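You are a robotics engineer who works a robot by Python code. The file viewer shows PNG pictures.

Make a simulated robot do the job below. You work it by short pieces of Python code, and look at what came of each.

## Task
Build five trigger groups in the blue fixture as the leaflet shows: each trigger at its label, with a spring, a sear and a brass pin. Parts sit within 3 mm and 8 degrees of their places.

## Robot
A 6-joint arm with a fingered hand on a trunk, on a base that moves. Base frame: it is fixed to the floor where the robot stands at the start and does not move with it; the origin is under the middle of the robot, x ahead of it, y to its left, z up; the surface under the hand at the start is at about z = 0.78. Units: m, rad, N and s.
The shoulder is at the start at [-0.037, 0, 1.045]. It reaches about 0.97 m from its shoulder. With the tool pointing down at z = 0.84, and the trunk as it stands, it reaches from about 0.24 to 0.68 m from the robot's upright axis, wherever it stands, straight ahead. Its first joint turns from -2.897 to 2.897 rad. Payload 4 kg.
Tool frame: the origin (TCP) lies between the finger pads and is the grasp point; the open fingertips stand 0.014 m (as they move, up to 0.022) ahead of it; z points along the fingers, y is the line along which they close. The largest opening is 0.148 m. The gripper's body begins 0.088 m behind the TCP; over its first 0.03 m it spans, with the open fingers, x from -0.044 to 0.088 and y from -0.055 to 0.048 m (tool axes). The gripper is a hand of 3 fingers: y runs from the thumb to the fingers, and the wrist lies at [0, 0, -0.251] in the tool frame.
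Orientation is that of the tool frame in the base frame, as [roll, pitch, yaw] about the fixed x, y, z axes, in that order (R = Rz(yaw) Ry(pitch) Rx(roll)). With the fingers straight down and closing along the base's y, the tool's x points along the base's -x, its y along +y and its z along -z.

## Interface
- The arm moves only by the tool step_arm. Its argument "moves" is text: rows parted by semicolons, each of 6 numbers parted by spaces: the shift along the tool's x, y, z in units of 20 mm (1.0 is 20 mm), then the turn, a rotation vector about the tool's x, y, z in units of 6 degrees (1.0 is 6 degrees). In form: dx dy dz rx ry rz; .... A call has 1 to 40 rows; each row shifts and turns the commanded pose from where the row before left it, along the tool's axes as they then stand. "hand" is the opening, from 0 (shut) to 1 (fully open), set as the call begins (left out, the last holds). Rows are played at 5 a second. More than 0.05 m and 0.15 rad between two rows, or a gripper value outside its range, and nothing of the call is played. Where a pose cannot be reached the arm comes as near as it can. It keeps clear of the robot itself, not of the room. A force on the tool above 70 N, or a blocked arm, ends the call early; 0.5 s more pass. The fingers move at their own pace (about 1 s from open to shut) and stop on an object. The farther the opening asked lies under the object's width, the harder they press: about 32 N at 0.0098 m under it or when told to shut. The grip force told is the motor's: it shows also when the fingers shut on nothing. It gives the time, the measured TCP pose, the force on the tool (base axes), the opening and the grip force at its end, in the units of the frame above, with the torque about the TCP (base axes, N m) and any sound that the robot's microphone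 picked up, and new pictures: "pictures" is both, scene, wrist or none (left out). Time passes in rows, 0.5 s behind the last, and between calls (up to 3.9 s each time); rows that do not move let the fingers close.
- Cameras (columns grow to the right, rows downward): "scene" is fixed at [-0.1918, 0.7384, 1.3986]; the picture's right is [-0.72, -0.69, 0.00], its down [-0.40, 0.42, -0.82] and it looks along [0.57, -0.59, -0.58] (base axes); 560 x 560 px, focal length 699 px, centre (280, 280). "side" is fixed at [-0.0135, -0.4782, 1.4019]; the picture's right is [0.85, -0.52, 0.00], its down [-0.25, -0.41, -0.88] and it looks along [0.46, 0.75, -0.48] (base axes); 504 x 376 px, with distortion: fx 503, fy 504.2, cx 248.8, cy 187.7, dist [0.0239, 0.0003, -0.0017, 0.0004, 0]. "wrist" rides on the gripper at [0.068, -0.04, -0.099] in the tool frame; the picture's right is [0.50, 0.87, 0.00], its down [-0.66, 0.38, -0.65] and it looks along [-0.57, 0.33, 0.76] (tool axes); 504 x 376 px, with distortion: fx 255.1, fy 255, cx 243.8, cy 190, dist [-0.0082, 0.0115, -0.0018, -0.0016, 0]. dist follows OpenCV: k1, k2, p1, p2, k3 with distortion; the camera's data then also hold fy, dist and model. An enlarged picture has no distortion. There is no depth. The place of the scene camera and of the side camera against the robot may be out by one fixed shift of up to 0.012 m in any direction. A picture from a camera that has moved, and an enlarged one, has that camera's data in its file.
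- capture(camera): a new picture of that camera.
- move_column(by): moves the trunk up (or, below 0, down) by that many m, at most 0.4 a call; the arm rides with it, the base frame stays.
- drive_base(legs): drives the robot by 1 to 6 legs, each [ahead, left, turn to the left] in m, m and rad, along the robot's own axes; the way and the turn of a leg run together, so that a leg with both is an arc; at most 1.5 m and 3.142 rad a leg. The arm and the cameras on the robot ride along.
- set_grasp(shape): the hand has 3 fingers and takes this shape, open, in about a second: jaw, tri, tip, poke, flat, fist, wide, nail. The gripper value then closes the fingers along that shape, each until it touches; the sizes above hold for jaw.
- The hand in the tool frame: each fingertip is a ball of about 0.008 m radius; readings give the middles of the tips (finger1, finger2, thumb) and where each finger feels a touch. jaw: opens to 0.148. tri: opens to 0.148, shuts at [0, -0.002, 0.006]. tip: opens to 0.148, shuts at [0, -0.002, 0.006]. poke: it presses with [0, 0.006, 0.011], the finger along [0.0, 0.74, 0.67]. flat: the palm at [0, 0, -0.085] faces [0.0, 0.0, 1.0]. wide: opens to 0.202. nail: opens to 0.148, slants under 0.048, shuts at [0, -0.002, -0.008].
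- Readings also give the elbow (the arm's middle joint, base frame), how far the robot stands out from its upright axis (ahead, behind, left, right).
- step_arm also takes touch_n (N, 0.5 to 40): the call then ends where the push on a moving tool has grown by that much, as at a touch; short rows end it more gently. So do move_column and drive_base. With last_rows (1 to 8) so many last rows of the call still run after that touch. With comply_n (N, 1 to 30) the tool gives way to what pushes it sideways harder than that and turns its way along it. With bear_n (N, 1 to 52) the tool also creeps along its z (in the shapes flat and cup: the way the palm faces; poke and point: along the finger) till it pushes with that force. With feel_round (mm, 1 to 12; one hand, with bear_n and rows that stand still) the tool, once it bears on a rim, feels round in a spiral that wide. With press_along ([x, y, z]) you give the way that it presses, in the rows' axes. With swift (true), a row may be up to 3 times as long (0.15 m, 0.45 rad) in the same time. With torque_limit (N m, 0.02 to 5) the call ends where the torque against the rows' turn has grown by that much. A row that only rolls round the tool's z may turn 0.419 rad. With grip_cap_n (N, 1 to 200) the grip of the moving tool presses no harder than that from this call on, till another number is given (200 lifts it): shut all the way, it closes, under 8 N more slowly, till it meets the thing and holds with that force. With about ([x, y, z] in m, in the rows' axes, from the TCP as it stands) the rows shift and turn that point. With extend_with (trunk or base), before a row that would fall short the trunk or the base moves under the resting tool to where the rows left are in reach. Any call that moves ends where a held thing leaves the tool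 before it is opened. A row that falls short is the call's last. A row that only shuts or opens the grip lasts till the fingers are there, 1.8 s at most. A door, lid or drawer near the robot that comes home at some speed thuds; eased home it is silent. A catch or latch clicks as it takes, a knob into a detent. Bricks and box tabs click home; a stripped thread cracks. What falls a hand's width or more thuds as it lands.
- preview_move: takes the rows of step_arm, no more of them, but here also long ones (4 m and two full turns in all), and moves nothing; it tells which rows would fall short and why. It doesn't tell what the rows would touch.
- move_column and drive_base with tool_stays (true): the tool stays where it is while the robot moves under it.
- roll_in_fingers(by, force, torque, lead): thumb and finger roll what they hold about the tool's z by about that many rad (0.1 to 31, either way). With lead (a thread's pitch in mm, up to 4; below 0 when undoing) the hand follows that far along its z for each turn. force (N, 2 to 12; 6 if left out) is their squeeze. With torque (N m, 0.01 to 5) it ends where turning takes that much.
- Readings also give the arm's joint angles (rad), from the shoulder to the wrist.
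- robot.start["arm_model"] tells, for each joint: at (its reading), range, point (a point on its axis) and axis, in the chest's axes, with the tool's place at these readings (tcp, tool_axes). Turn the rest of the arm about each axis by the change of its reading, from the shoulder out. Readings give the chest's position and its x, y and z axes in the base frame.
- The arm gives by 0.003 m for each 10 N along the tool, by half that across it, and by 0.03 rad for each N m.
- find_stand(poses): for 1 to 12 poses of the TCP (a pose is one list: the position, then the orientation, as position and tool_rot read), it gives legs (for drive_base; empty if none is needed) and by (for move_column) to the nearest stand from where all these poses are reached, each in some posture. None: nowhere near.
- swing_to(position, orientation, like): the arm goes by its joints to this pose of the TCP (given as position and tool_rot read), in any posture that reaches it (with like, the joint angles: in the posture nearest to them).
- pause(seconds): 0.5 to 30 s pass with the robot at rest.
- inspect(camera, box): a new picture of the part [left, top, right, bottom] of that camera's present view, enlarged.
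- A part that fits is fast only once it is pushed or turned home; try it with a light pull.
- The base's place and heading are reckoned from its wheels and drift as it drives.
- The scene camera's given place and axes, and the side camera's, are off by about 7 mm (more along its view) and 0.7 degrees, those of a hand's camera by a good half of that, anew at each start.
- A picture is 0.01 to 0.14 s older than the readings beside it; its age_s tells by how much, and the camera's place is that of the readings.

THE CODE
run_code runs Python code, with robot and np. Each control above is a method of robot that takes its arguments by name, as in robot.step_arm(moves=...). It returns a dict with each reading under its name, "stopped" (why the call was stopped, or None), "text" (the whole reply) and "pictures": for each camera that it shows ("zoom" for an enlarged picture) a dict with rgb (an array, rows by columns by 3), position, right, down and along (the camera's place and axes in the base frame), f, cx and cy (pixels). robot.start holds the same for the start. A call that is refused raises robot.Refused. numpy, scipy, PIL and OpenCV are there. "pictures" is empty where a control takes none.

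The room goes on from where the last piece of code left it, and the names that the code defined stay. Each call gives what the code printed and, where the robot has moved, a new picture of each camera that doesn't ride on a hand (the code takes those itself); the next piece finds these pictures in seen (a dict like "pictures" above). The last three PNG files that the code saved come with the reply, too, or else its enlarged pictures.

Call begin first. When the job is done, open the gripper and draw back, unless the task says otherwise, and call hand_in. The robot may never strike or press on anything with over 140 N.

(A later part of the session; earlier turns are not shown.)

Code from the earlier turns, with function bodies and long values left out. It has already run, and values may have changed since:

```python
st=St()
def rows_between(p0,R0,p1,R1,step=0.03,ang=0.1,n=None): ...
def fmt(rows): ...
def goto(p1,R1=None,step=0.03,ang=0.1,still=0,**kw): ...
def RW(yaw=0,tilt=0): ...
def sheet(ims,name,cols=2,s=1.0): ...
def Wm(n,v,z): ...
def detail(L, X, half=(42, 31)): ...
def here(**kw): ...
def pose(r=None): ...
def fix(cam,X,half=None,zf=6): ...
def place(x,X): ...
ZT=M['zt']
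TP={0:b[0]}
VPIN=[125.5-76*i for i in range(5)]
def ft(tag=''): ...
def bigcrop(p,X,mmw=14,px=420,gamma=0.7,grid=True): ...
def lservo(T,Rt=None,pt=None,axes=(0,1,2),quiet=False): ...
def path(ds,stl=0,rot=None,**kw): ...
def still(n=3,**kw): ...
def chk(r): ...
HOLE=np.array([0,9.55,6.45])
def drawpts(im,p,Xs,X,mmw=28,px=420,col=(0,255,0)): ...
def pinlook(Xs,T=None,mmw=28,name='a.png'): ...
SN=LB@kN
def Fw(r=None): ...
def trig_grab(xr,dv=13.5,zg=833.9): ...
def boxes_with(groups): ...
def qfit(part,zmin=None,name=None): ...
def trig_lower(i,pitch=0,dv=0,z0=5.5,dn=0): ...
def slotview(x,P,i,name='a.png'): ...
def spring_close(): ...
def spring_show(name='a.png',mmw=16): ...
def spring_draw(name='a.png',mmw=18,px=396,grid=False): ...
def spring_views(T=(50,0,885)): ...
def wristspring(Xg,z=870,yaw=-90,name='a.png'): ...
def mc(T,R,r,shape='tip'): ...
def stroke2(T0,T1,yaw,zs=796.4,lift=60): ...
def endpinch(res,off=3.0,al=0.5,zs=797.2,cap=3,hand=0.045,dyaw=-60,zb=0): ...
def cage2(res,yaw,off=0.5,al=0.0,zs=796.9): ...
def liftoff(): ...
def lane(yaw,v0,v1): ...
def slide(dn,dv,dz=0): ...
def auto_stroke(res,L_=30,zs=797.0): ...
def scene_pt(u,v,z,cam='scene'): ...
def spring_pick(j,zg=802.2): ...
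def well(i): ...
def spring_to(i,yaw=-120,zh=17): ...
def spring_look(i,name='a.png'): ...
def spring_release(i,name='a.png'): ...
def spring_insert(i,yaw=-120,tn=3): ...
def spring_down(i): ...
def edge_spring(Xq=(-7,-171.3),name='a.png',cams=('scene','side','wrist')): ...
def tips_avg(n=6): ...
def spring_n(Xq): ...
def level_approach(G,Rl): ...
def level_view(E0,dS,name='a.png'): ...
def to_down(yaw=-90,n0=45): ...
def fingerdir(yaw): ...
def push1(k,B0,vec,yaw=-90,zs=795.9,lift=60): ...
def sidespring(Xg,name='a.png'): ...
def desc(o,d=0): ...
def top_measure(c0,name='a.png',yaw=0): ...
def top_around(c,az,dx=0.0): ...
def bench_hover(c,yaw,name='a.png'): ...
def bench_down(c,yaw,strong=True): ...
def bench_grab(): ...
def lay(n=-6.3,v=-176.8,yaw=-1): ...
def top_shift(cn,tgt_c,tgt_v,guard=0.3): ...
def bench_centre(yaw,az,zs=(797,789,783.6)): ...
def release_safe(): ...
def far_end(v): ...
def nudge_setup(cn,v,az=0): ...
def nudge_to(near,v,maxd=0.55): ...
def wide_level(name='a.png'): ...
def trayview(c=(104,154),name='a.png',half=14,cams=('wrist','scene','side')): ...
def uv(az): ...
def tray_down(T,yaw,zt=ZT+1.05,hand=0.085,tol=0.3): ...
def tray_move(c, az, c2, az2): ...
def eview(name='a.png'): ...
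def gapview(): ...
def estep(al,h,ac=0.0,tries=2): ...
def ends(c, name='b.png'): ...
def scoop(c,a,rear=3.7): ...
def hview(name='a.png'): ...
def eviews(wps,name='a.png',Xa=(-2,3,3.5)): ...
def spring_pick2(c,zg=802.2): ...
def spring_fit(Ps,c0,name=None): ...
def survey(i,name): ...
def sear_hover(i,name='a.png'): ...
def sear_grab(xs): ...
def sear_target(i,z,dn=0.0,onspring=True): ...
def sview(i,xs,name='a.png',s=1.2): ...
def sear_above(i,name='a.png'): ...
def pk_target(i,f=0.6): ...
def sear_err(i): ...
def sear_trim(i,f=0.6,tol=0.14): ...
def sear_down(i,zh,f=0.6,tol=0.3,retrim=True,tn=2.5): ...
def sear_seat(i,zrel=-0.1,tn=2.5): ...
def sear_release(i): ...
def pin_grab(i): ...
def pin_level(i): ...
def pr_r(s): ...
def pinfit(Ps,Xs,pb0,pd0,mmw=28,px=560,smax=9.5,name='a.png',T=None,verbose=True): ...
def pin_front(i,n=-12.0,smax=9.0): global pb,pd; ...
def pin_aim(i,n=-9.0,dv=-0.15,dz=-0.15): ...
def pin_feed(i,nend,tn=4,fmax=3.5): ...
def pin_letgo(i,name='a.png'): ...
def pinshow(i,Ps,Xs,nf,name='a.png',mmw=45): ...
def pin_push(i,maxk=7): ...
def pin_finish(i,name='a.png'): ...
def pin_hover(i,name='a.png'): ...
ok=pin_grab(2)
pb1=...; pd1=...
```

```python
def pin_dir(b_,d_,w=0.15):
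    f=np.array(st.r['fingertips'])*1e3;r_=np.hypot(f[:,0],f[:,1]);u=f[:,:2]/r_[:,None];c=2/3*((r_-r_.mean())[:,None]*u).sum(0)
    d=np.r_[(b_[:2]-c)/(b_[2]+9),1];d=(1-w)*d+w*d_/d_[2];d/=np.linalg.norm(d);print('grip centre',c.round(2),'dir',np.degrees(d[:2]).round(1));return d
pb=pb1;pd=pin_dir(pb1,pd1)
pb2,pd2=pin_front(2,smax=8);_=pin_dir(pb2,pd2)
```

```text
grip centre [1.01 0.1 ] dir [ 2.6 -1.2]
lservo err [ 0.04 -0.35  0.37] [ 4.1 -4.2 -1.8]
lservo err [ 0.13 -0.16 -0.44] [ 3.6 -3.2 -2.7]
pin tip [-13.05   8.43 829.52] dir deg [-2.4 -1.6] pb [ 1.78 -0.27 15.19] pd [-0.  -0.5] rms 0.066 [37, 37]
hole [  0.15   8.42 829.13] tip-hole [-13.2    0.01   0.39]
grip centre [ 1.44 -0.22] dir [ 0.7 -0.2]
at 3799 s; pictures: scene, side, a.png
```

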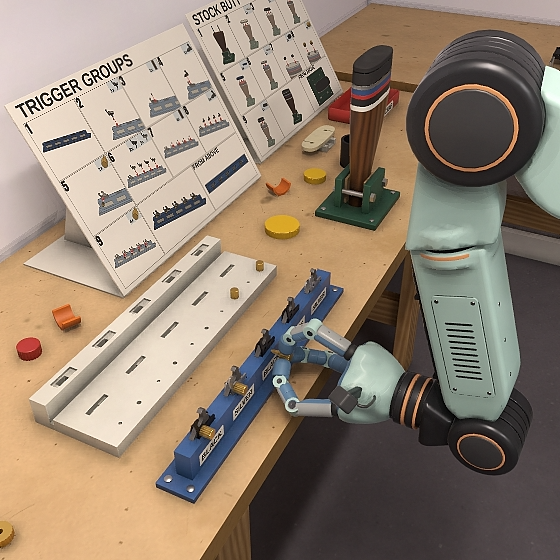

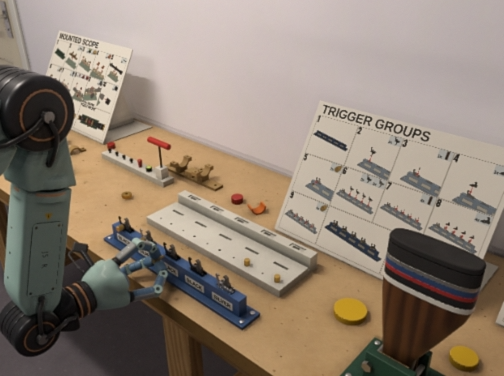

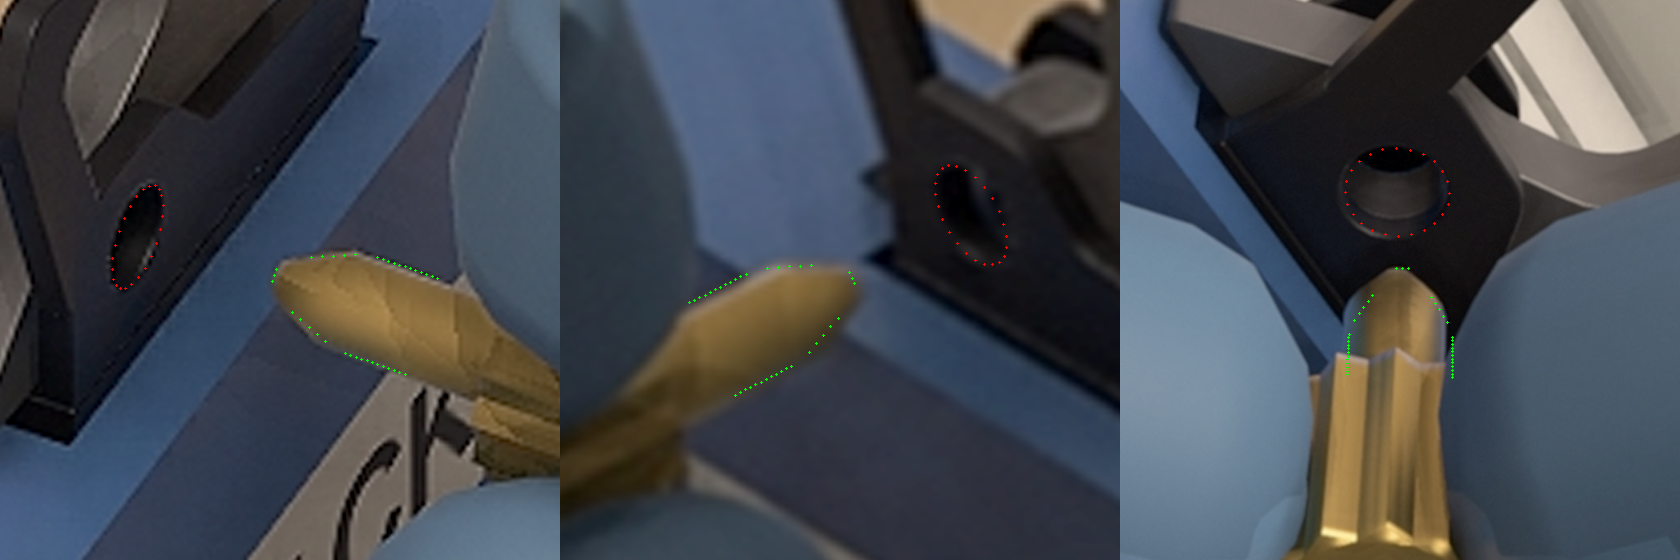

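```python
pb=(pb1+pb2)/2;pd=np.array([np.radians(1.6),np.radians(-0.7),1]);pd/=np.linalg.norm(pd)
pin_aim(2)
ok=pin_feed(2,-12.2);print(ok);ft();pinlook(place(TP[2],HOLE)+[-5,0,0],TP[2],mmw=40)
```

```text
fine: not converged
fine 7 err [ 0.68 -0.55  0.49] [ 5.4 -0.5  1.2]
tip-hole [-9.83  0.45 -0.66] dir [-0.3  0.1]
None tcp n -23.1 tip-hole [-7.6  -0.27 -0.72] F [-0.2 -0.4 -0.2] []
None tcp n -20.8 tip-hole [-5.29 -0.18 -0.86] F [-1.1  0.  -0.3] []
  z fix [-5.37 -0.    0.21] [0.  0.1 0.3]
None tcp n -18.6 tip-hole [-3.02 -0.16  0.16] F [-1.2  0.3  0.3] []
None tcp n -17.1 tip-hole [-1.53 -0.32  0.23] F [-0.5  1.1  0.4] []
None tcp n -15.0 tip-hole [ 0.58  0.01 -0.25] F [-2.   0.8  0.8] []
None tcp n -12.4 tip-hole [ 3.17 -0.16 -0.11] F [-2.1  1.  -0.8] []
True
 r [12.9 12.3 12. ] z [-8.8 -9.2 -8.8] w 0.0096 gf 4.7 F [-2.3, 0.3, -0.8] touch [[6.3, 3.4, -7.9], [-3.4, 2.7, -8.8], [0.8, -6.1, -9.1]]
at 3816 s; pictures: scene, side, a.png
```

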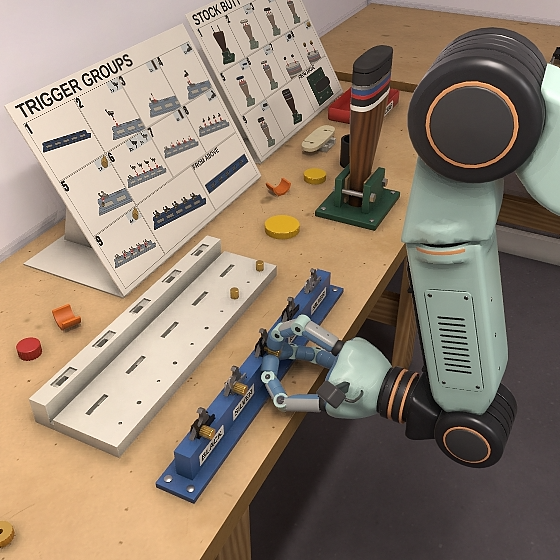

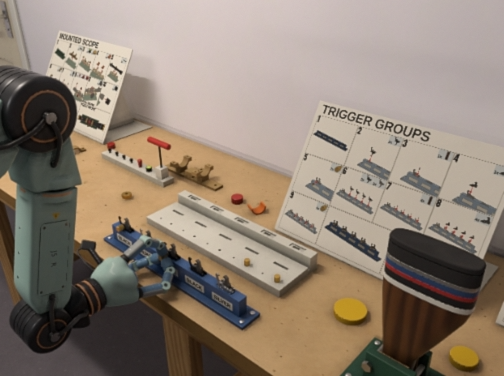

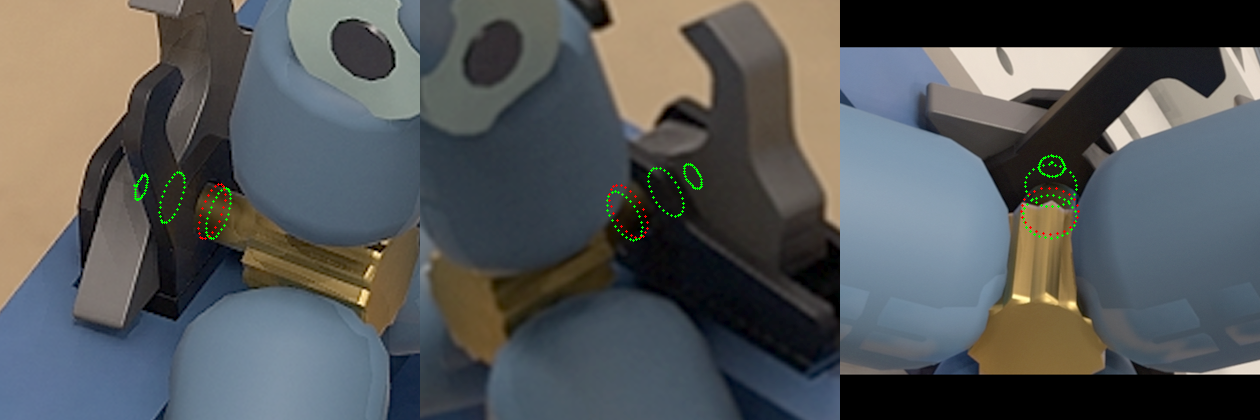

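```python
pin_letgo(2)
```

```text
r [17.5 18.2 16.9] z [-8.3 -8.8 -8.1] w 0.0181 gf 0.1 F [0.3, -0.1, 0.5] touch None
None [-27.27   7.37 827.2 ] [0.2 0.1 0.1]
at 3821 s; pictures: scene, side, a.png
```

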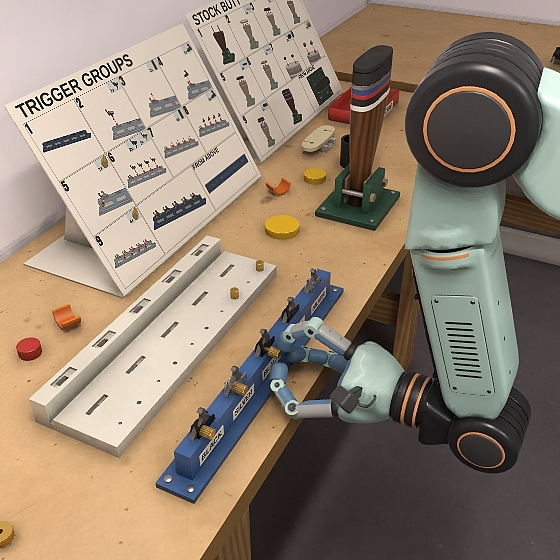

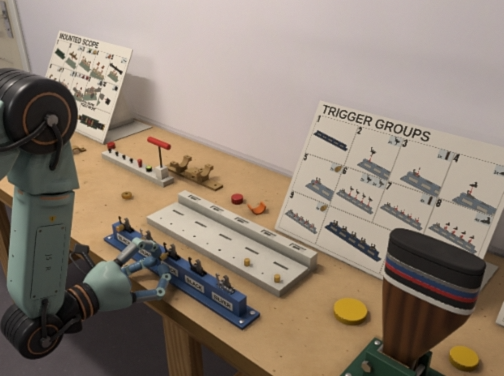

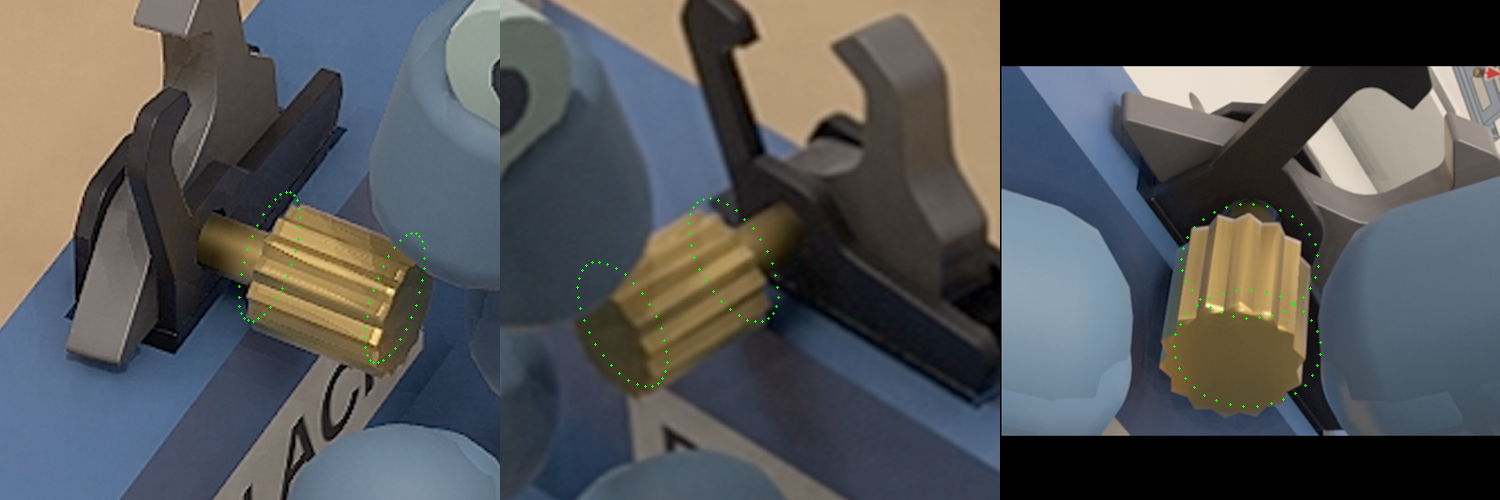

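```python
def pin_push(i,maxk=7):
    H=place(TP[i],HOLE)
    x=here()
    if x[0]>-31: chk(path([-SN]*int(np.ceil((x[0]+31)/2.236)),stl=1,touch_n=4))
    still(10,hand=0.0,grip_cap_n=5);ft();here()
    lservo((-30.5,H[1],H[2]-0.3),RW(-150,90));print(Fw())
    for k in range(maxk+1):
        r=path([SN/2,SN/2],stl=4,touch_n=7);x=here();F=Fw();hd=[l for l in r['text'].split('\n') if 'heard' in l or 'sound' in l]
        print(r['stopped'],'tcp',(x-[0,H[1],H[2]]).round(2),'F',F,hd)
        if hd or np.linalg.norm(F)>11 or x[0]>-19.0: break
    return hd
hd=pin_push(2)
if hd: pin_finish(2)
else:
    H=place(TP[2],HOLE);Xs=H+[-5,0,0];pinshow(2,[fix('scene',Xs),fix('side',Xs),detail(st.L,Xs)],Xs,-5)
```

```text
r [6.9 7.5 7.3] z [-6.4 -6.9 -8.2] w 0.0 gf 5.1 F [-0.2, 0.4, 0.2] touch None
lservo err [0.44 0.11 0.28] [-0.1  0.9  1.4]
[-1.1  0.4 -0.5]
None tcp [-28.71  -0.41  -0.8 ] F [ 0.   0.4 -0.6] []
None tcp [-26.87  -0.09  -0.7 ] F [ 1.   0.1 -0.3] []
None tcp [-25.67  -0.31  -0.68] F [-4.8 -0.6  0.3] []
None tcp [-24.7    0.12  -0.25] F [-5.2 -0.5  1.6] []
None tcp [-23.09  -0.09  -0.13] F [-7.3 -1.3  0.9] []
None tcp [-19.89  -0.03  -0.12] F [-5.  -0.6  1.2] ['heard: snap']
None [-19.22   0.11   0.04] [-4.5 -0.7 -0.1] []
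None [-19.04  -0.31  -0.  ] [-8.  -0.7  1.8] []
None [-39.7   8.2 829. ] [ 0.3 -0.1 -0.2]
at 3842 s; pictures: scene, side, a.png
```

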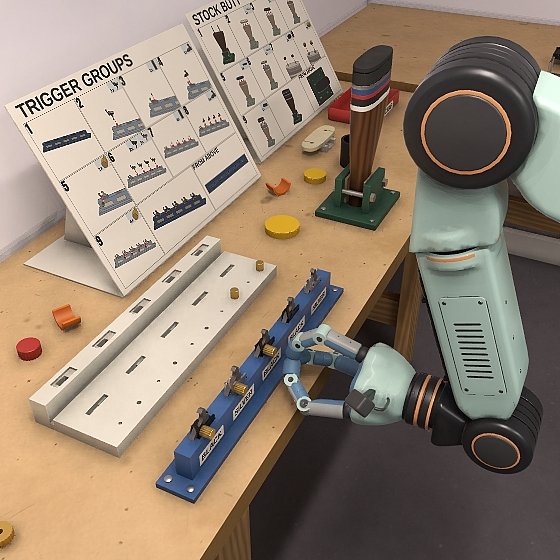

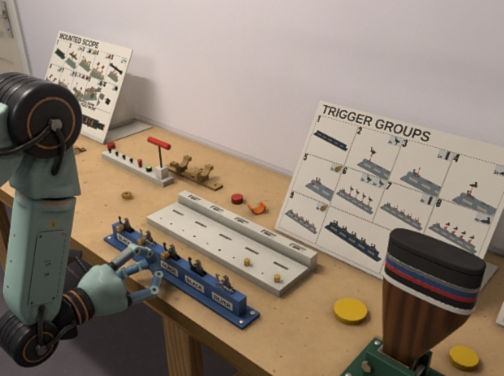

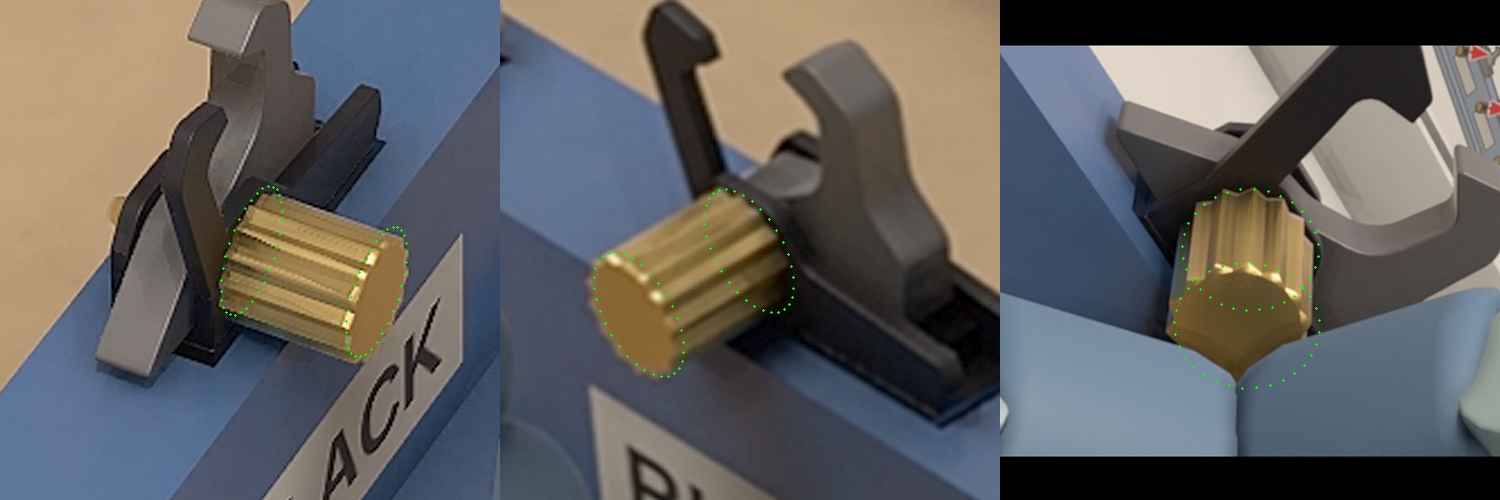

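```python
pin_hover(3)
```

```text
crossed 20 None [0.003, 0.538, 0.0, 1.288, 0.009, 1.133, 1.054] [ 44.7  -1.1 939.2]
 r [17.6 17.9 17.1] z [-7.4 -8.2 -8. ] w 0.0182 gf 0.1 F [0.6, -0.1, 1.0] touch None
[ 100.96 -102.33  850.59] [0.159, 0.834, 0.0, 0.99, 0.028, 1.14, -0.15]
at 3861 s; pictures: scene, side, a.png
```

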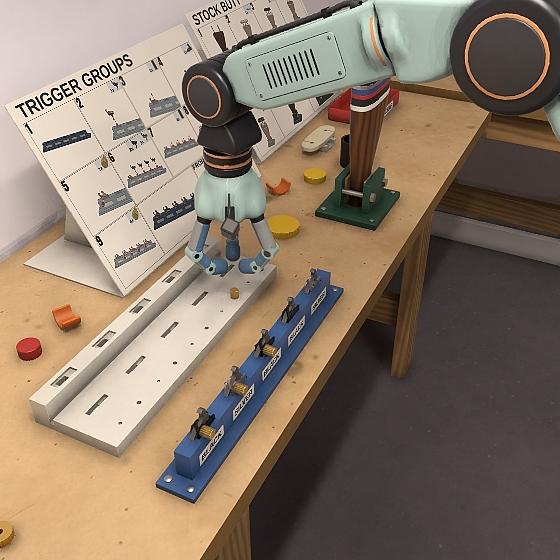

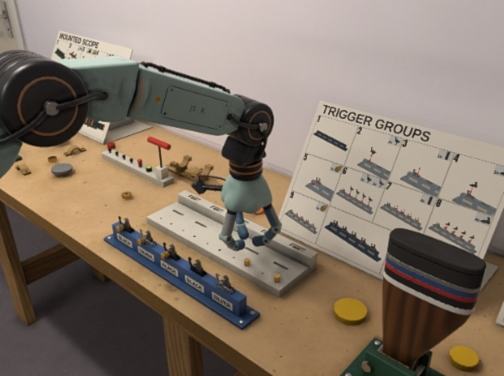

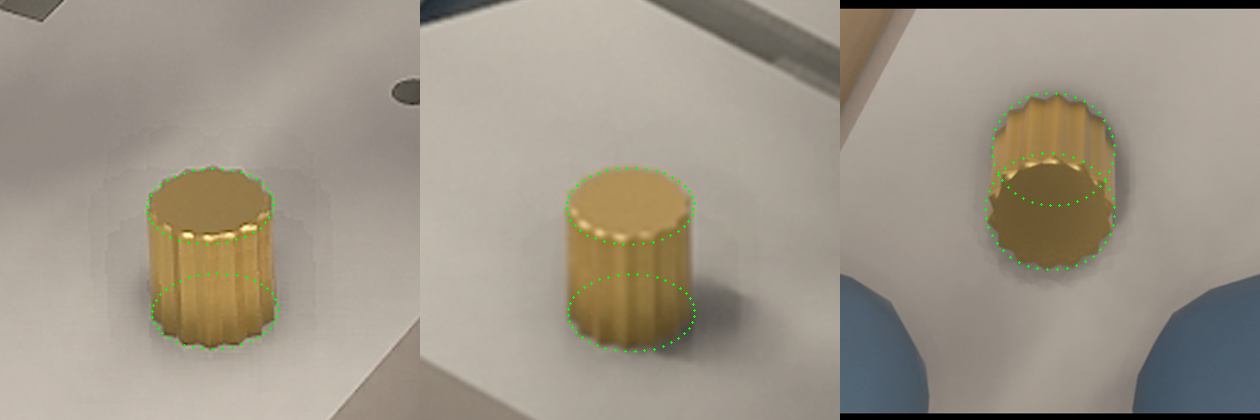

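```python
ok=pin_grab(3);print(ok)
if ok and st.r['width']>0.007:
    pb=np.array([0.3,0.1,15.9]);pd=np.array([0,0,1.])
    pin_level(3)
    pb1,pd1=pinfit(st.Ps,st.Xs,pb,pd,T=TP[3],smax=7.5);_=pin_dir(pb1,pd1)
```

```text
fine 1 err [-0.17 -0.18  0.37] [-2.4 -0.4 -0.8]
at [ 0.49  0.15 -0.18] None None [ 0.2 -0.3  0. ]
 r [12.4 11.5 11.7] z [-8.8 -8.6 -8.2] w 0.0092 gf 4.9 F [-0.7, -0.2, -0.1] touch [[6.4, 3.0, -8.7], [-5.0, 3.8, -8.9], [-0.3, -6.1, -7.7]]
None [-0.2 -0.3  0.2]
 r [12.4 11.5 11.9] z [-8.8 -8.6 -8.9] w 0.0092 gf 4.8 F [0.1, 1.0, -0.7] touch [[6.6, 2.6, -9.7], [-5.0, 4.1, -9.2], [-0.2, -5.6, -8.2]]
True
crossed 20 None [-0.002, 0.627, 0.0, 2.491, 0.0, -1.73, 1.066] [-29.2  -0.8 928.5]
 r [12.4 11.5 11.3] z [-8.8 -8.6 -8.7] w 0.0092 gf 4.7 F [-1.0, -0.7, 0.1] touch [[5.9, 2.5, -9.0], [-4.6, 3.8, -8.9], [-0.8, -5.1, -9.0]]
[-43.39 -63.65 831.95] [-4.7  0.6  2.4]
 r [12.4 11.5 11.3] z [-8.8 -8.6 -8.7] w 0.0092 gf 5.1 F [1.0, -0.6, 0.3] touch [[6.6, 2.9, -9.2], [-4.3, 3.7, -9.2], [0.3, -5.7, -8.7]]
pin tip [-27.4  -63.91 832.49] dir deg [-0.4  0.1] pb [ 0.33  0.53 15.98] pd [-0.2  0.5] rms 0.122 [37, 37]
grip centre [0.51 0.41] dir [-0.4  0.3]
at 3891 s; pictures: scene, side, a.png
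```

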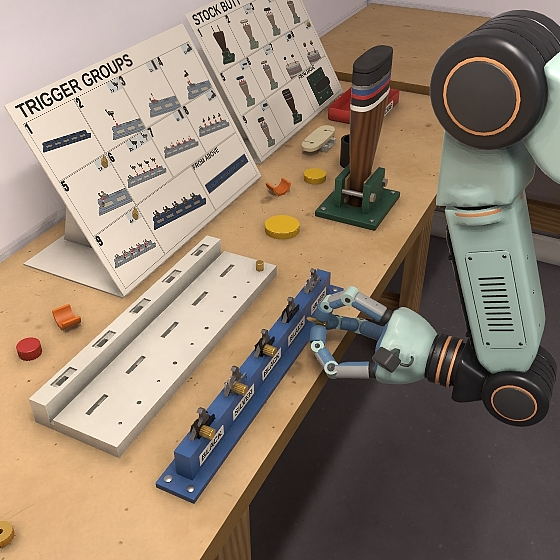

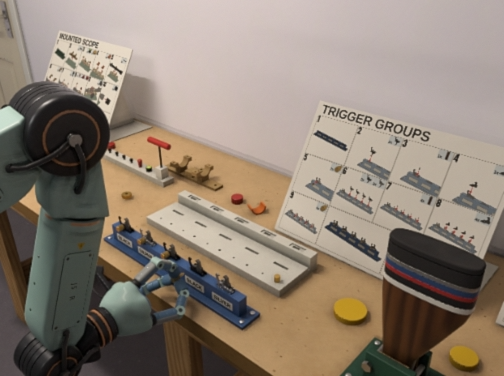

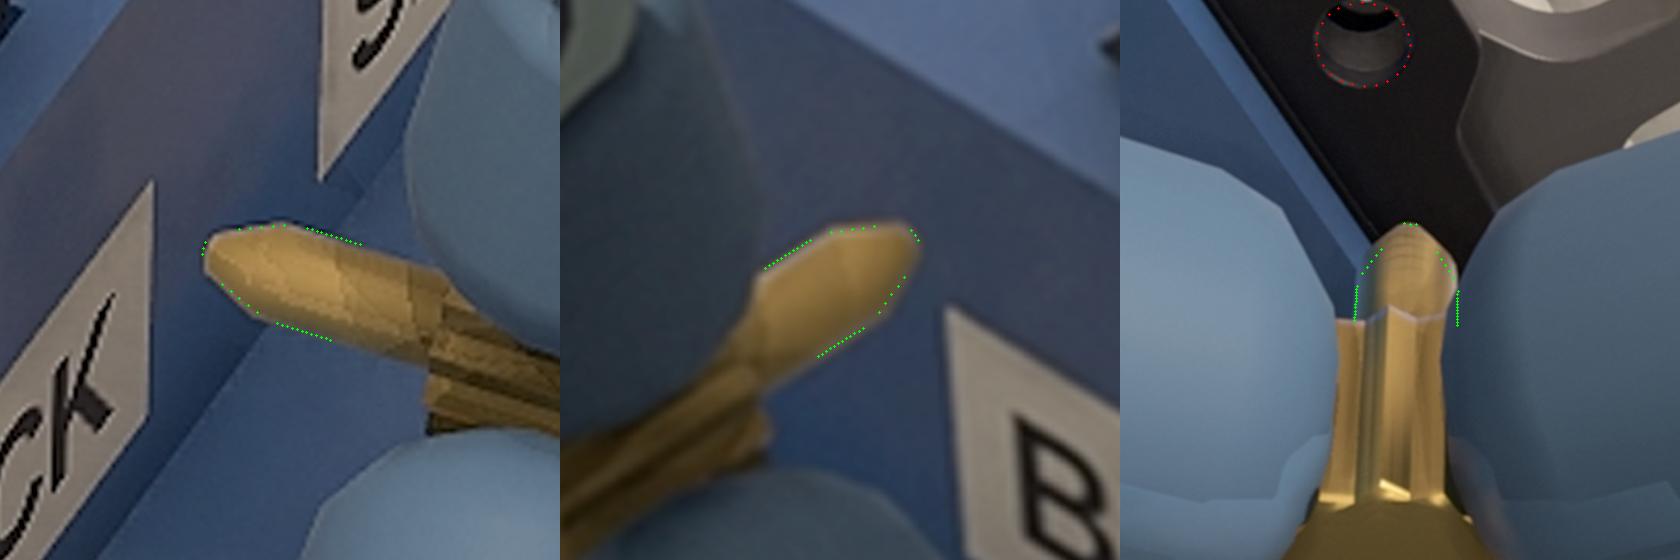

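```python
pb=pb1;pd=pin_dir(pb1,pd1)
pb2,pd2=pin_front(3,smax=7.5);_=pin_dir(pb2,pd2)
```

```text
grip centre [0.51 0.41] dir [-0.4  0.3]
lservo err [-0.21  0.04  0.04] [ 0.1  3.5 -5.2]
lservo err [-0.54  0.29  0.51] [ 1.2  3.4 -2.9]
pin tip [-11.73 -63.58 828.71] dir deg [0.9 1.2] pb [ 0.69  0.38 15.71] pd [1.5 0. ] rms 0.083 [37, 37]
hole [ -0.03 -63.62 828.96] tip-hole [-11.7    0.04  -0.25]
grip centre [0.51 0.41] dir [ 0.6 -0.1]
at 3896 s; pictures: scene, side, a.png
```

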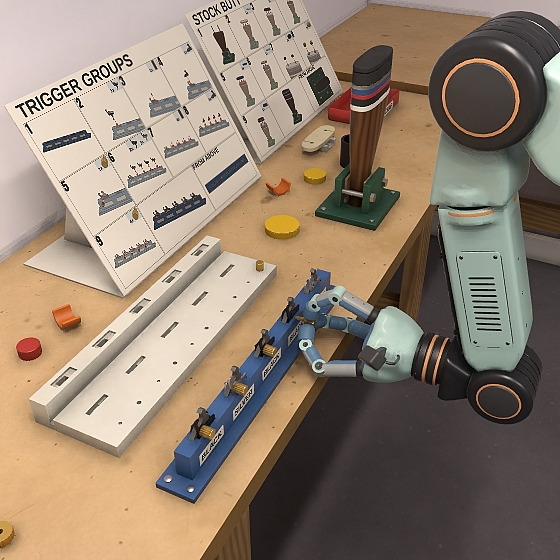

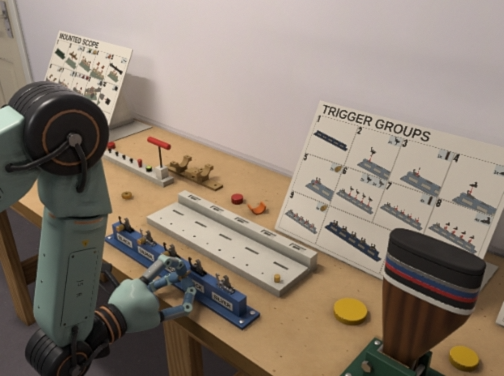

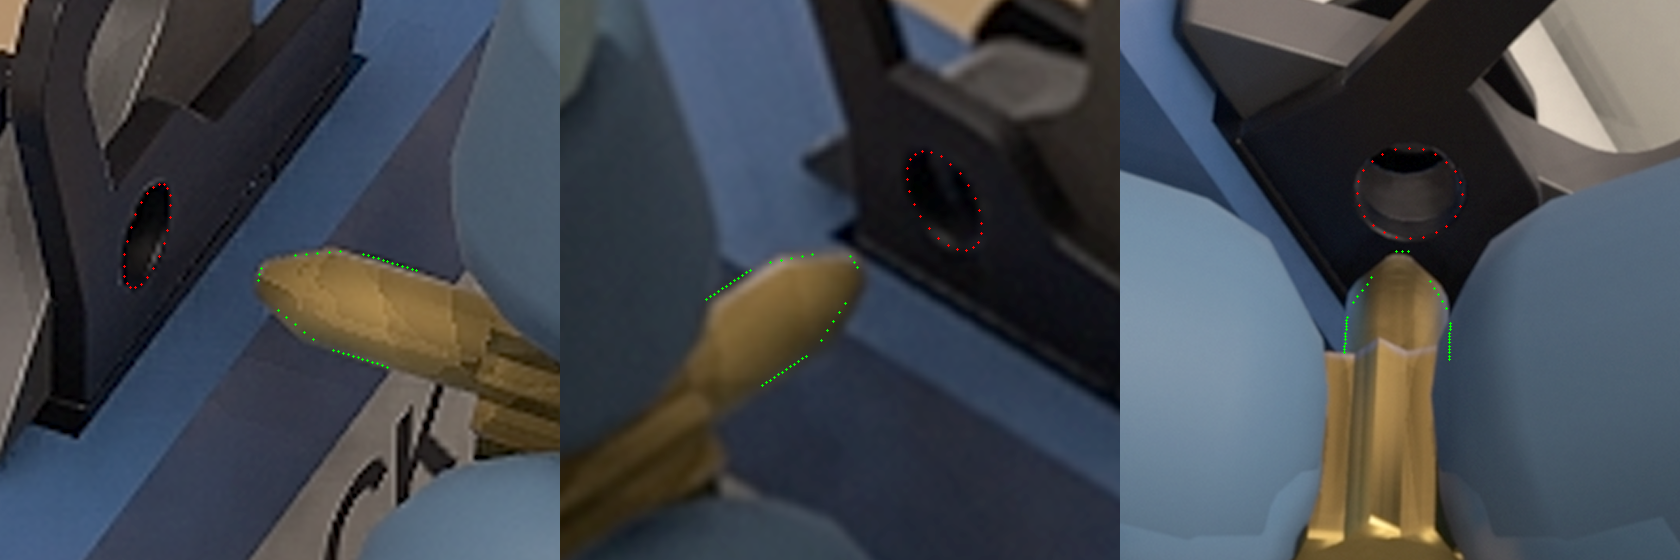

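```python
pb=(pb1+pb2)/2;pd=np.array([0,0,1.])
ok=pin_feed(3,-12.0);print(ok);ft();pinlook(place(TP[3],HOLE)+[-5,0,0],TP[3],mmw=40)
```

```text
None tcp n -25.1 tip-hole [-9.21  0.01 -0.28] F [-0.6  0.3  0.1] []
None tcp n -22.7 tip-hole [-6.78  0.04 -0.29] F [ 0.1 -0.2 -0.6] []
None tcp n -21.4 tip-hole [-5.48 -0.46 -0.3 ] F [-0.2 -0.  -1. ] []
None tcp n -18.9 tip-hole [-3.01 -0.36 -0.59] F [0.6 0.1 1.3] []
None tcp n -17.2 tip-hole [-1.29 -0.21 -0.36] F [-0.7 -0.4  1.1] []
None tcp n -15.0 tip-hole [ 0.85 -0.31  0.  ] F [-2.3 -0.   1.1] []
None tcp n -12.1 tip-hole [ 3.77 -0.4  -0.05] F [-0.5  0.6  0.4] []
True
 r [12.4 11.5 11.3] z [-8.8 -8.6 -8.7] w 0.0096 gf 5.4 F [-0.6, 0.4, 0.4] touch [[4.8, 3.0, -7.4], [-4.5, 3.6, -8.9], [0.7, -5.2, -9.1]]
at 3903 s; pictures: scene, side, a.png
```

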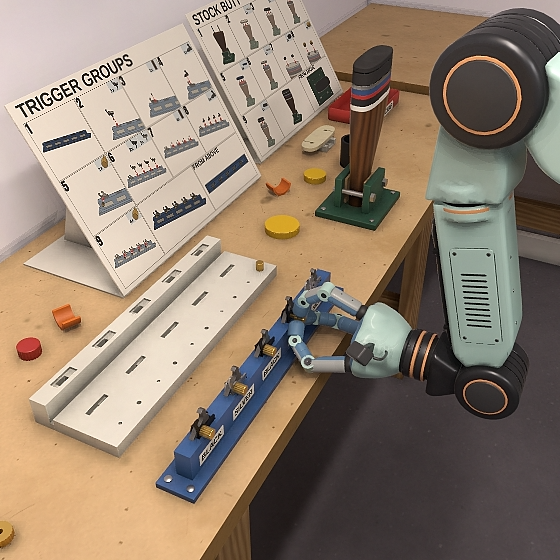

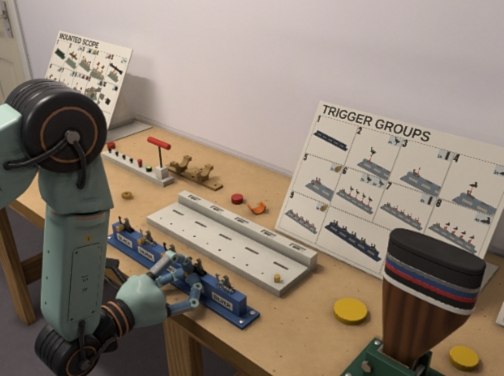

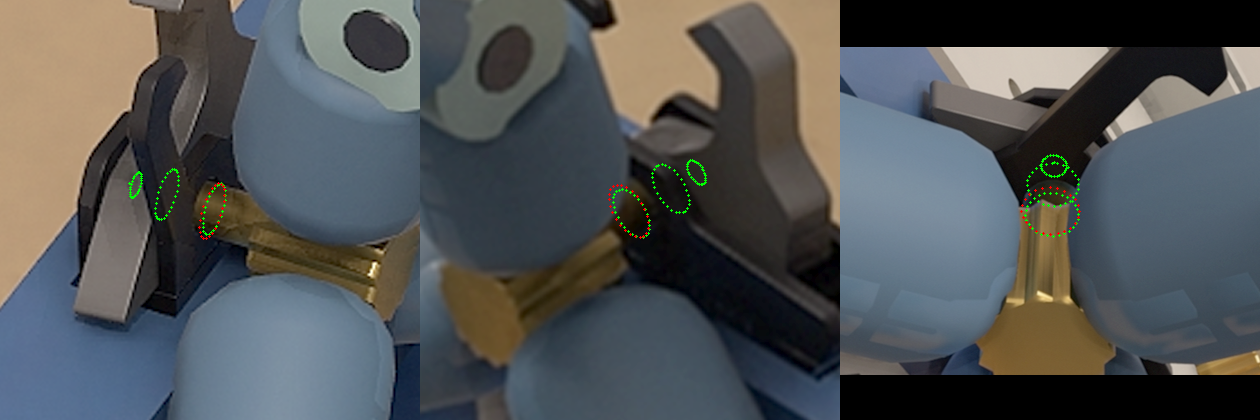

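```python
pin_letgo(3)
```

```text
r [18.2 17.6 16.8] z [-8.  -7.9 -8.3] w 0.0189 gf 0.1 F [0.4, -0.2, -0.1] touch None
None [-27.14 -64.07 828.53] [ 0.4 -0.2 -0.4]
at 3907 s; pictures: scene, side, a.png
```

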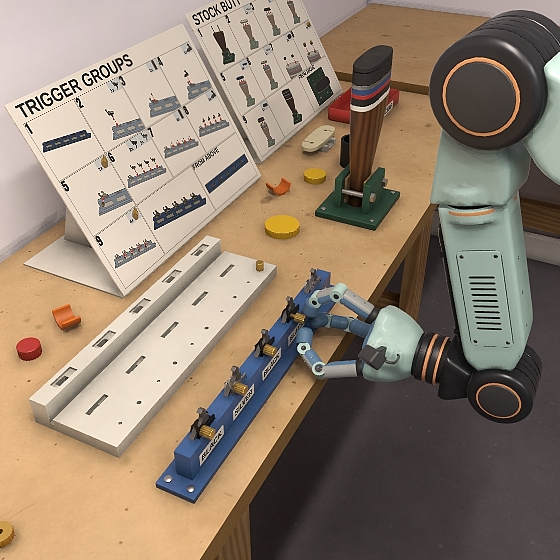

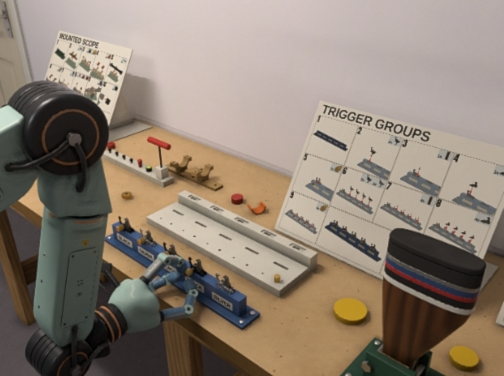

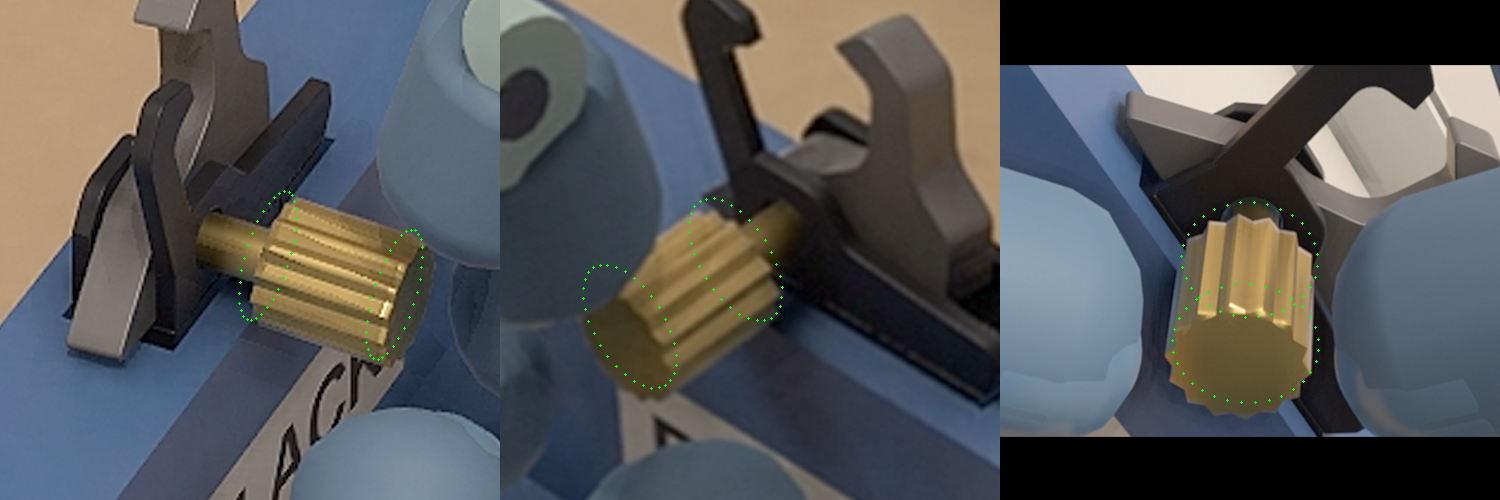

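```python
hd=pin_push(3)
if hd: pin_finish(3)
else:
    H=place(TP[3],HOLE);Xs=H+[-5,0,0];pinshow(3,[fix('scene',Xs),fix('side',Xs),detail(st.L,Xs)],Xs,-5)
```

```text
r [7.5 8.2 6.5] z [-8.3 -7.3 -7. ] w 0.0 gf 4.7 F [-0.6, -0.7, 1.2] touch None
lservo err [-0.29 -0.12  0.29] [-5.1  1.2  1.3]
[-0.3 -0.7  0. ]
None tcp [-27.95   0.14  -0.73] F [-0.2 -0.2 -0.5] []
None tcp [-26.35   0.23  -0.57] F [-1.1  0.3  0.7] []
None tcp [-25.43   0.34  -0.33] F [-3.9 -0.7 -0.1] []
None tcp [-23.96   0.17  -0.24] F [-5.9  0.8 -0.1] []
None tcp [-22.55   0.16  -0.18] F [-7.6  0.9  0. ] []
weak loc {'n': 130, 'med': 0.20706492038271332, 'inl': 0.7384615384615385, 'x': array([-0.74,  1.15,  1.09, -0.61,  0.2 ,  0.86]), 'sd': array([0.32, 0.13, 0.18, 1.23, 1.89, 1.62]), 'score': 12.694264993429126}
None tcp [-18.73   0.13  -0.5 ] F [-5.3  0.7  0.7] ['heard: snap']
None [-18.69   0.31  -0.3 ] [-8.   1.1  0.5] []
None [-18.64   0.32  -0.31] [-8.3  0.6  1.7] []
None [-39.5 -63.7 828.2] [-0.2 -0.4  0.4]
at 3925 s; pictures: scene, side, a.png
```

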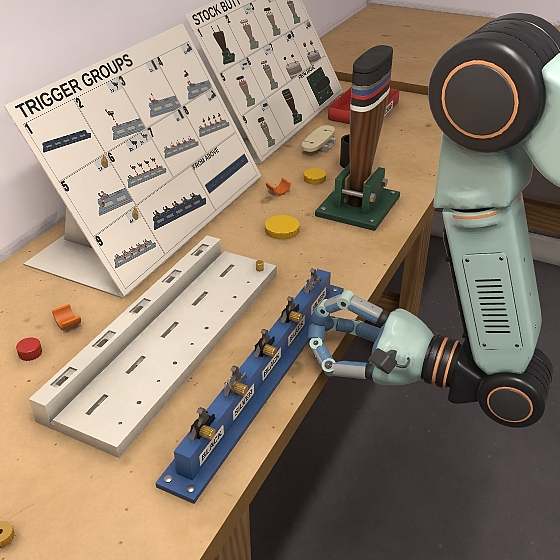

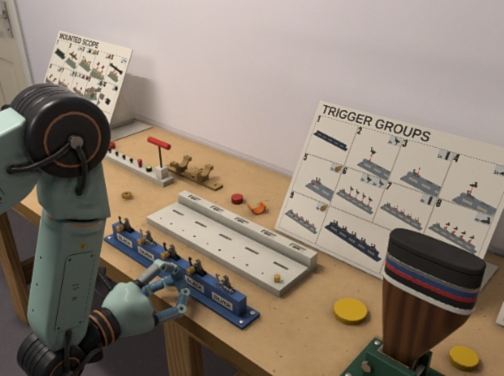

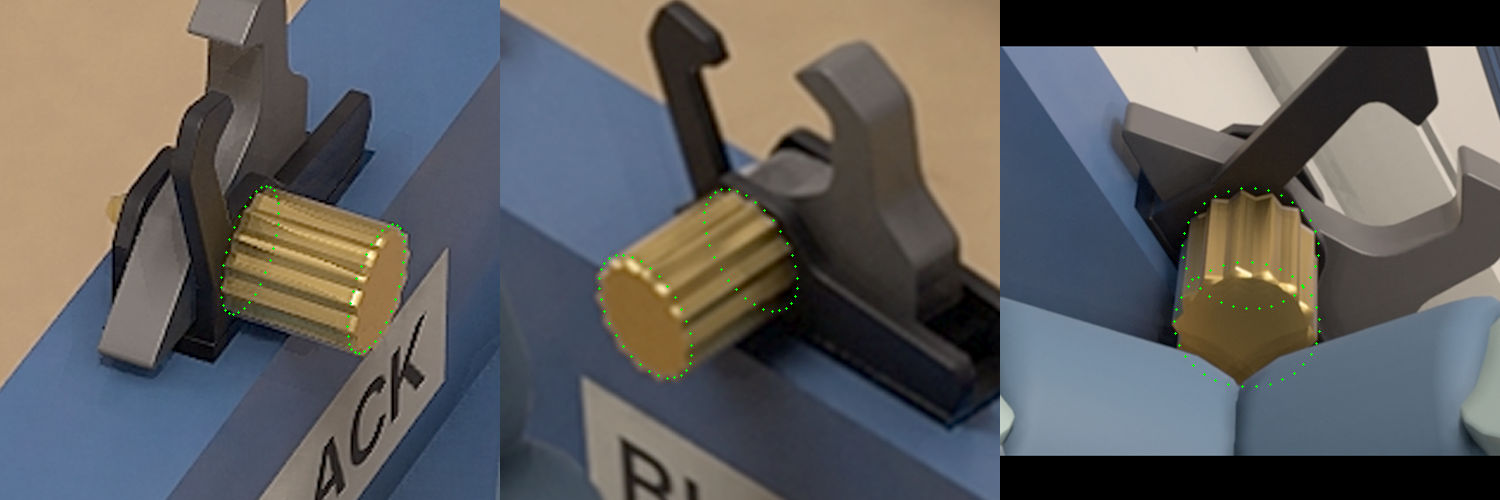

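```python
pin_hover(4)
p0,R0=pose();print(robot.preview_move(moves=fmt(rows_between(p0,R0,Wm(101,VPIN[4],798),RW(-90),0.02,0.1)))['text'])
```

```text
crossed 20 None [-0.002, 0.539, 0.0, 1.279, -0.009, 1.141, 1.068] [ 46.4  -1.  940.5]
 r [17.3 16.9 17.4] z [-7.7 -7.5 -8.5] w 0.0185 gf 0.0 F [-0.2, 0.5, 0.0] touch None
[ 102.59 -178.04  849.23] [0.274, 0.897, 0.0, 0.873, 0.052, 1.194, -0.272]
every row is in reach
fingertips at the last pose, as now bent (base frame): [[0.424, 0.157, 0.807], [0.433, 0.128, 0.807], [0.404, 0.136, 0.807]]
at 3947 s; pictures: scene, side, a.png
```

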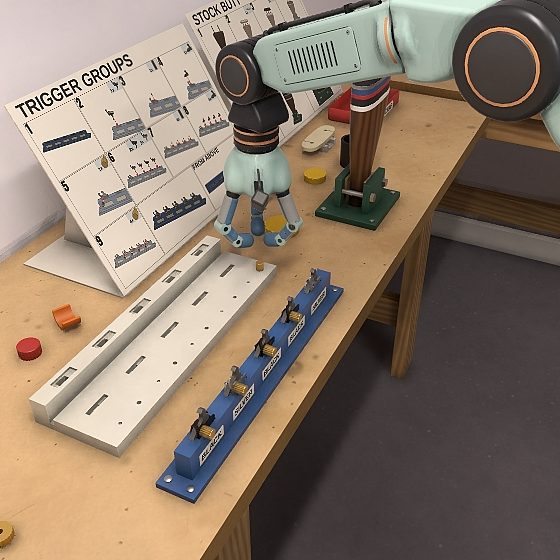

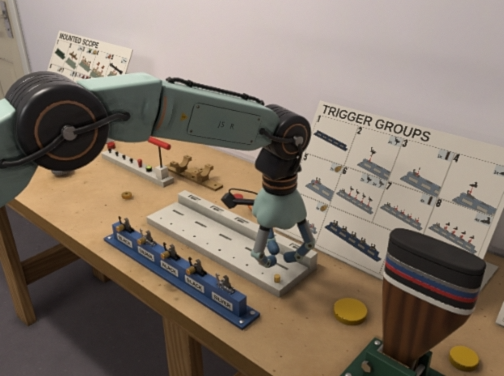

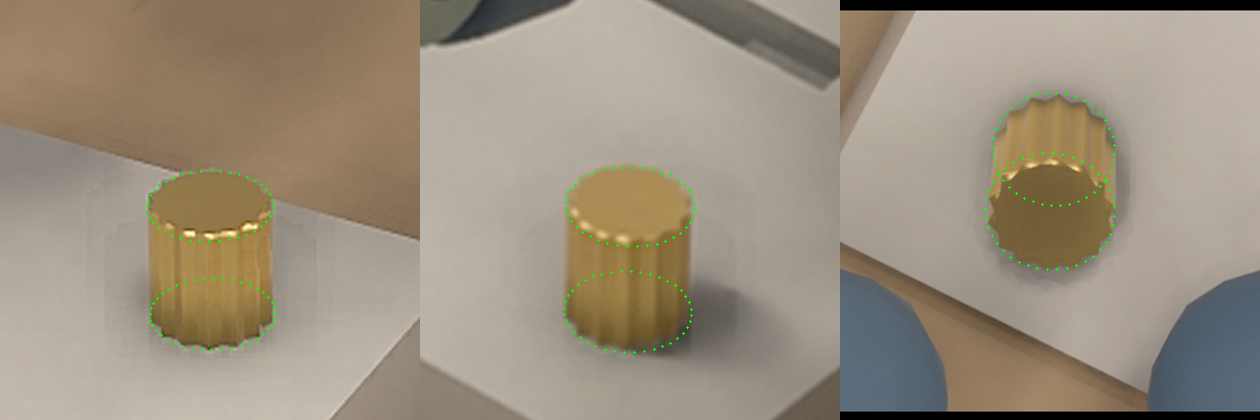

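```python
ok=pin_grab(4);print(ok)
if ok and st.r['width']>0.007:
    pb=np.array([0.3,0.1,15.9]);pd=np.array([0,0,1.])
    pin_level(4)
    pb1,pd1=pinfit(st.Ps,st.Xs,pb,pd,T=TP[4],smax=7.0);_=pin_dir(pb1,pd1)
```

```text
fine 4 err [ 0.36  0.24 -0.34] [-1.1 -4.   0.9]
weak loc {'n': 38, 'med': 0.08992999716704905, 'inl': 1.0, 'x': array([ 0.54,  0.42,  0.86,  0.25, -0.26, -0.08]), 'sd': array([0.19, 0.23, 0.26, 1.9 , 1.88, 1.75]), 'score': 3.78617904843606}
weak loc {'n': 38, 'med': 0.07423766018518377, 'inl': 1.0, 'x': array([ 0.52,  0.4 ,  0.85,  0.25, -0.27, -0.11]), 'sd': array([0.18, 0.24, 0.27, 1.9 , 1.88, 1.74]), 'score': 3.7391138350748943}
weak loc {'n': 38, 'med': 0.06901817651478731, 'inl': 1.0, 'x': array([ 1.43,  1.11, -0.67,  0.02,  0.06, -0.09]), 'sd': array([0.2 , 0.24, 0.28, 1.89, 1.88, 1.75]), 'score': 3.8070469449839175}
at [-0.14  0.31 -0.19] None None [-0.   0.2  0.3]
 r [11.5 11.  11.8] z [-8.4 -9.2 -8.1] w 0.0101 gf 5.0 F [-0.2, 0.0, -0.6] touch [[4.2, 3.4, -8.8], [-5.3, 2.1, -9.2], [-0.4, -5.1, -8.5]]
None [ 0.   0.5 -0.5]
 r [11.5 11.  11.8] z [-8.4 -9.2 -8.1] w 0.0101 gf 4.9 F [0.8, -0.5, 0.5] touch [[4.4, 2.6, -8.2], [-4.9, 1.7, -8.5], [0.5, -6.2, -8.5]]
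True
crossed 20 None [0.0, 0.628, 0.0, 2.492, -0.003, -1.726, 1.059] [-29.2  -1.2 927.4]
 r [11.5 10.7 11.8] z [-8.4 -8.7 -8.1] w 0.0094 gf 4.6 F [0.4, -0.3, -1.2] touch [[5.2, 3.2, -8.8], [-5.5, 1.9, -9.2], [0.2, -5.9, -8.9]]
[ -42.99 -134.54  833.63] [ 6.4 -1.3  1.2]
 r [11.5 10.7 11.8] z [-8.4 -8.7 -8.1] w 0.0094 gf 5.2 F [0.2, 0.7, -0.6] touch [[5.8, 2.7, -9.0], [-4.6, 1.8, -9.3], [0.6, -6.4, -9.4]]
pin tip [ -26.22 -133.77  833.55] dir deg [6.9 5.4] pb [ 0.28 -0.71 16.78] pd [ 7.9 -3.3] rms 0.083 [37, 37]
grip centre [ 0.45 -0.46] dir [ 0.9 -1. ]
at 3982 s; pictures: scene, side, a.png
```

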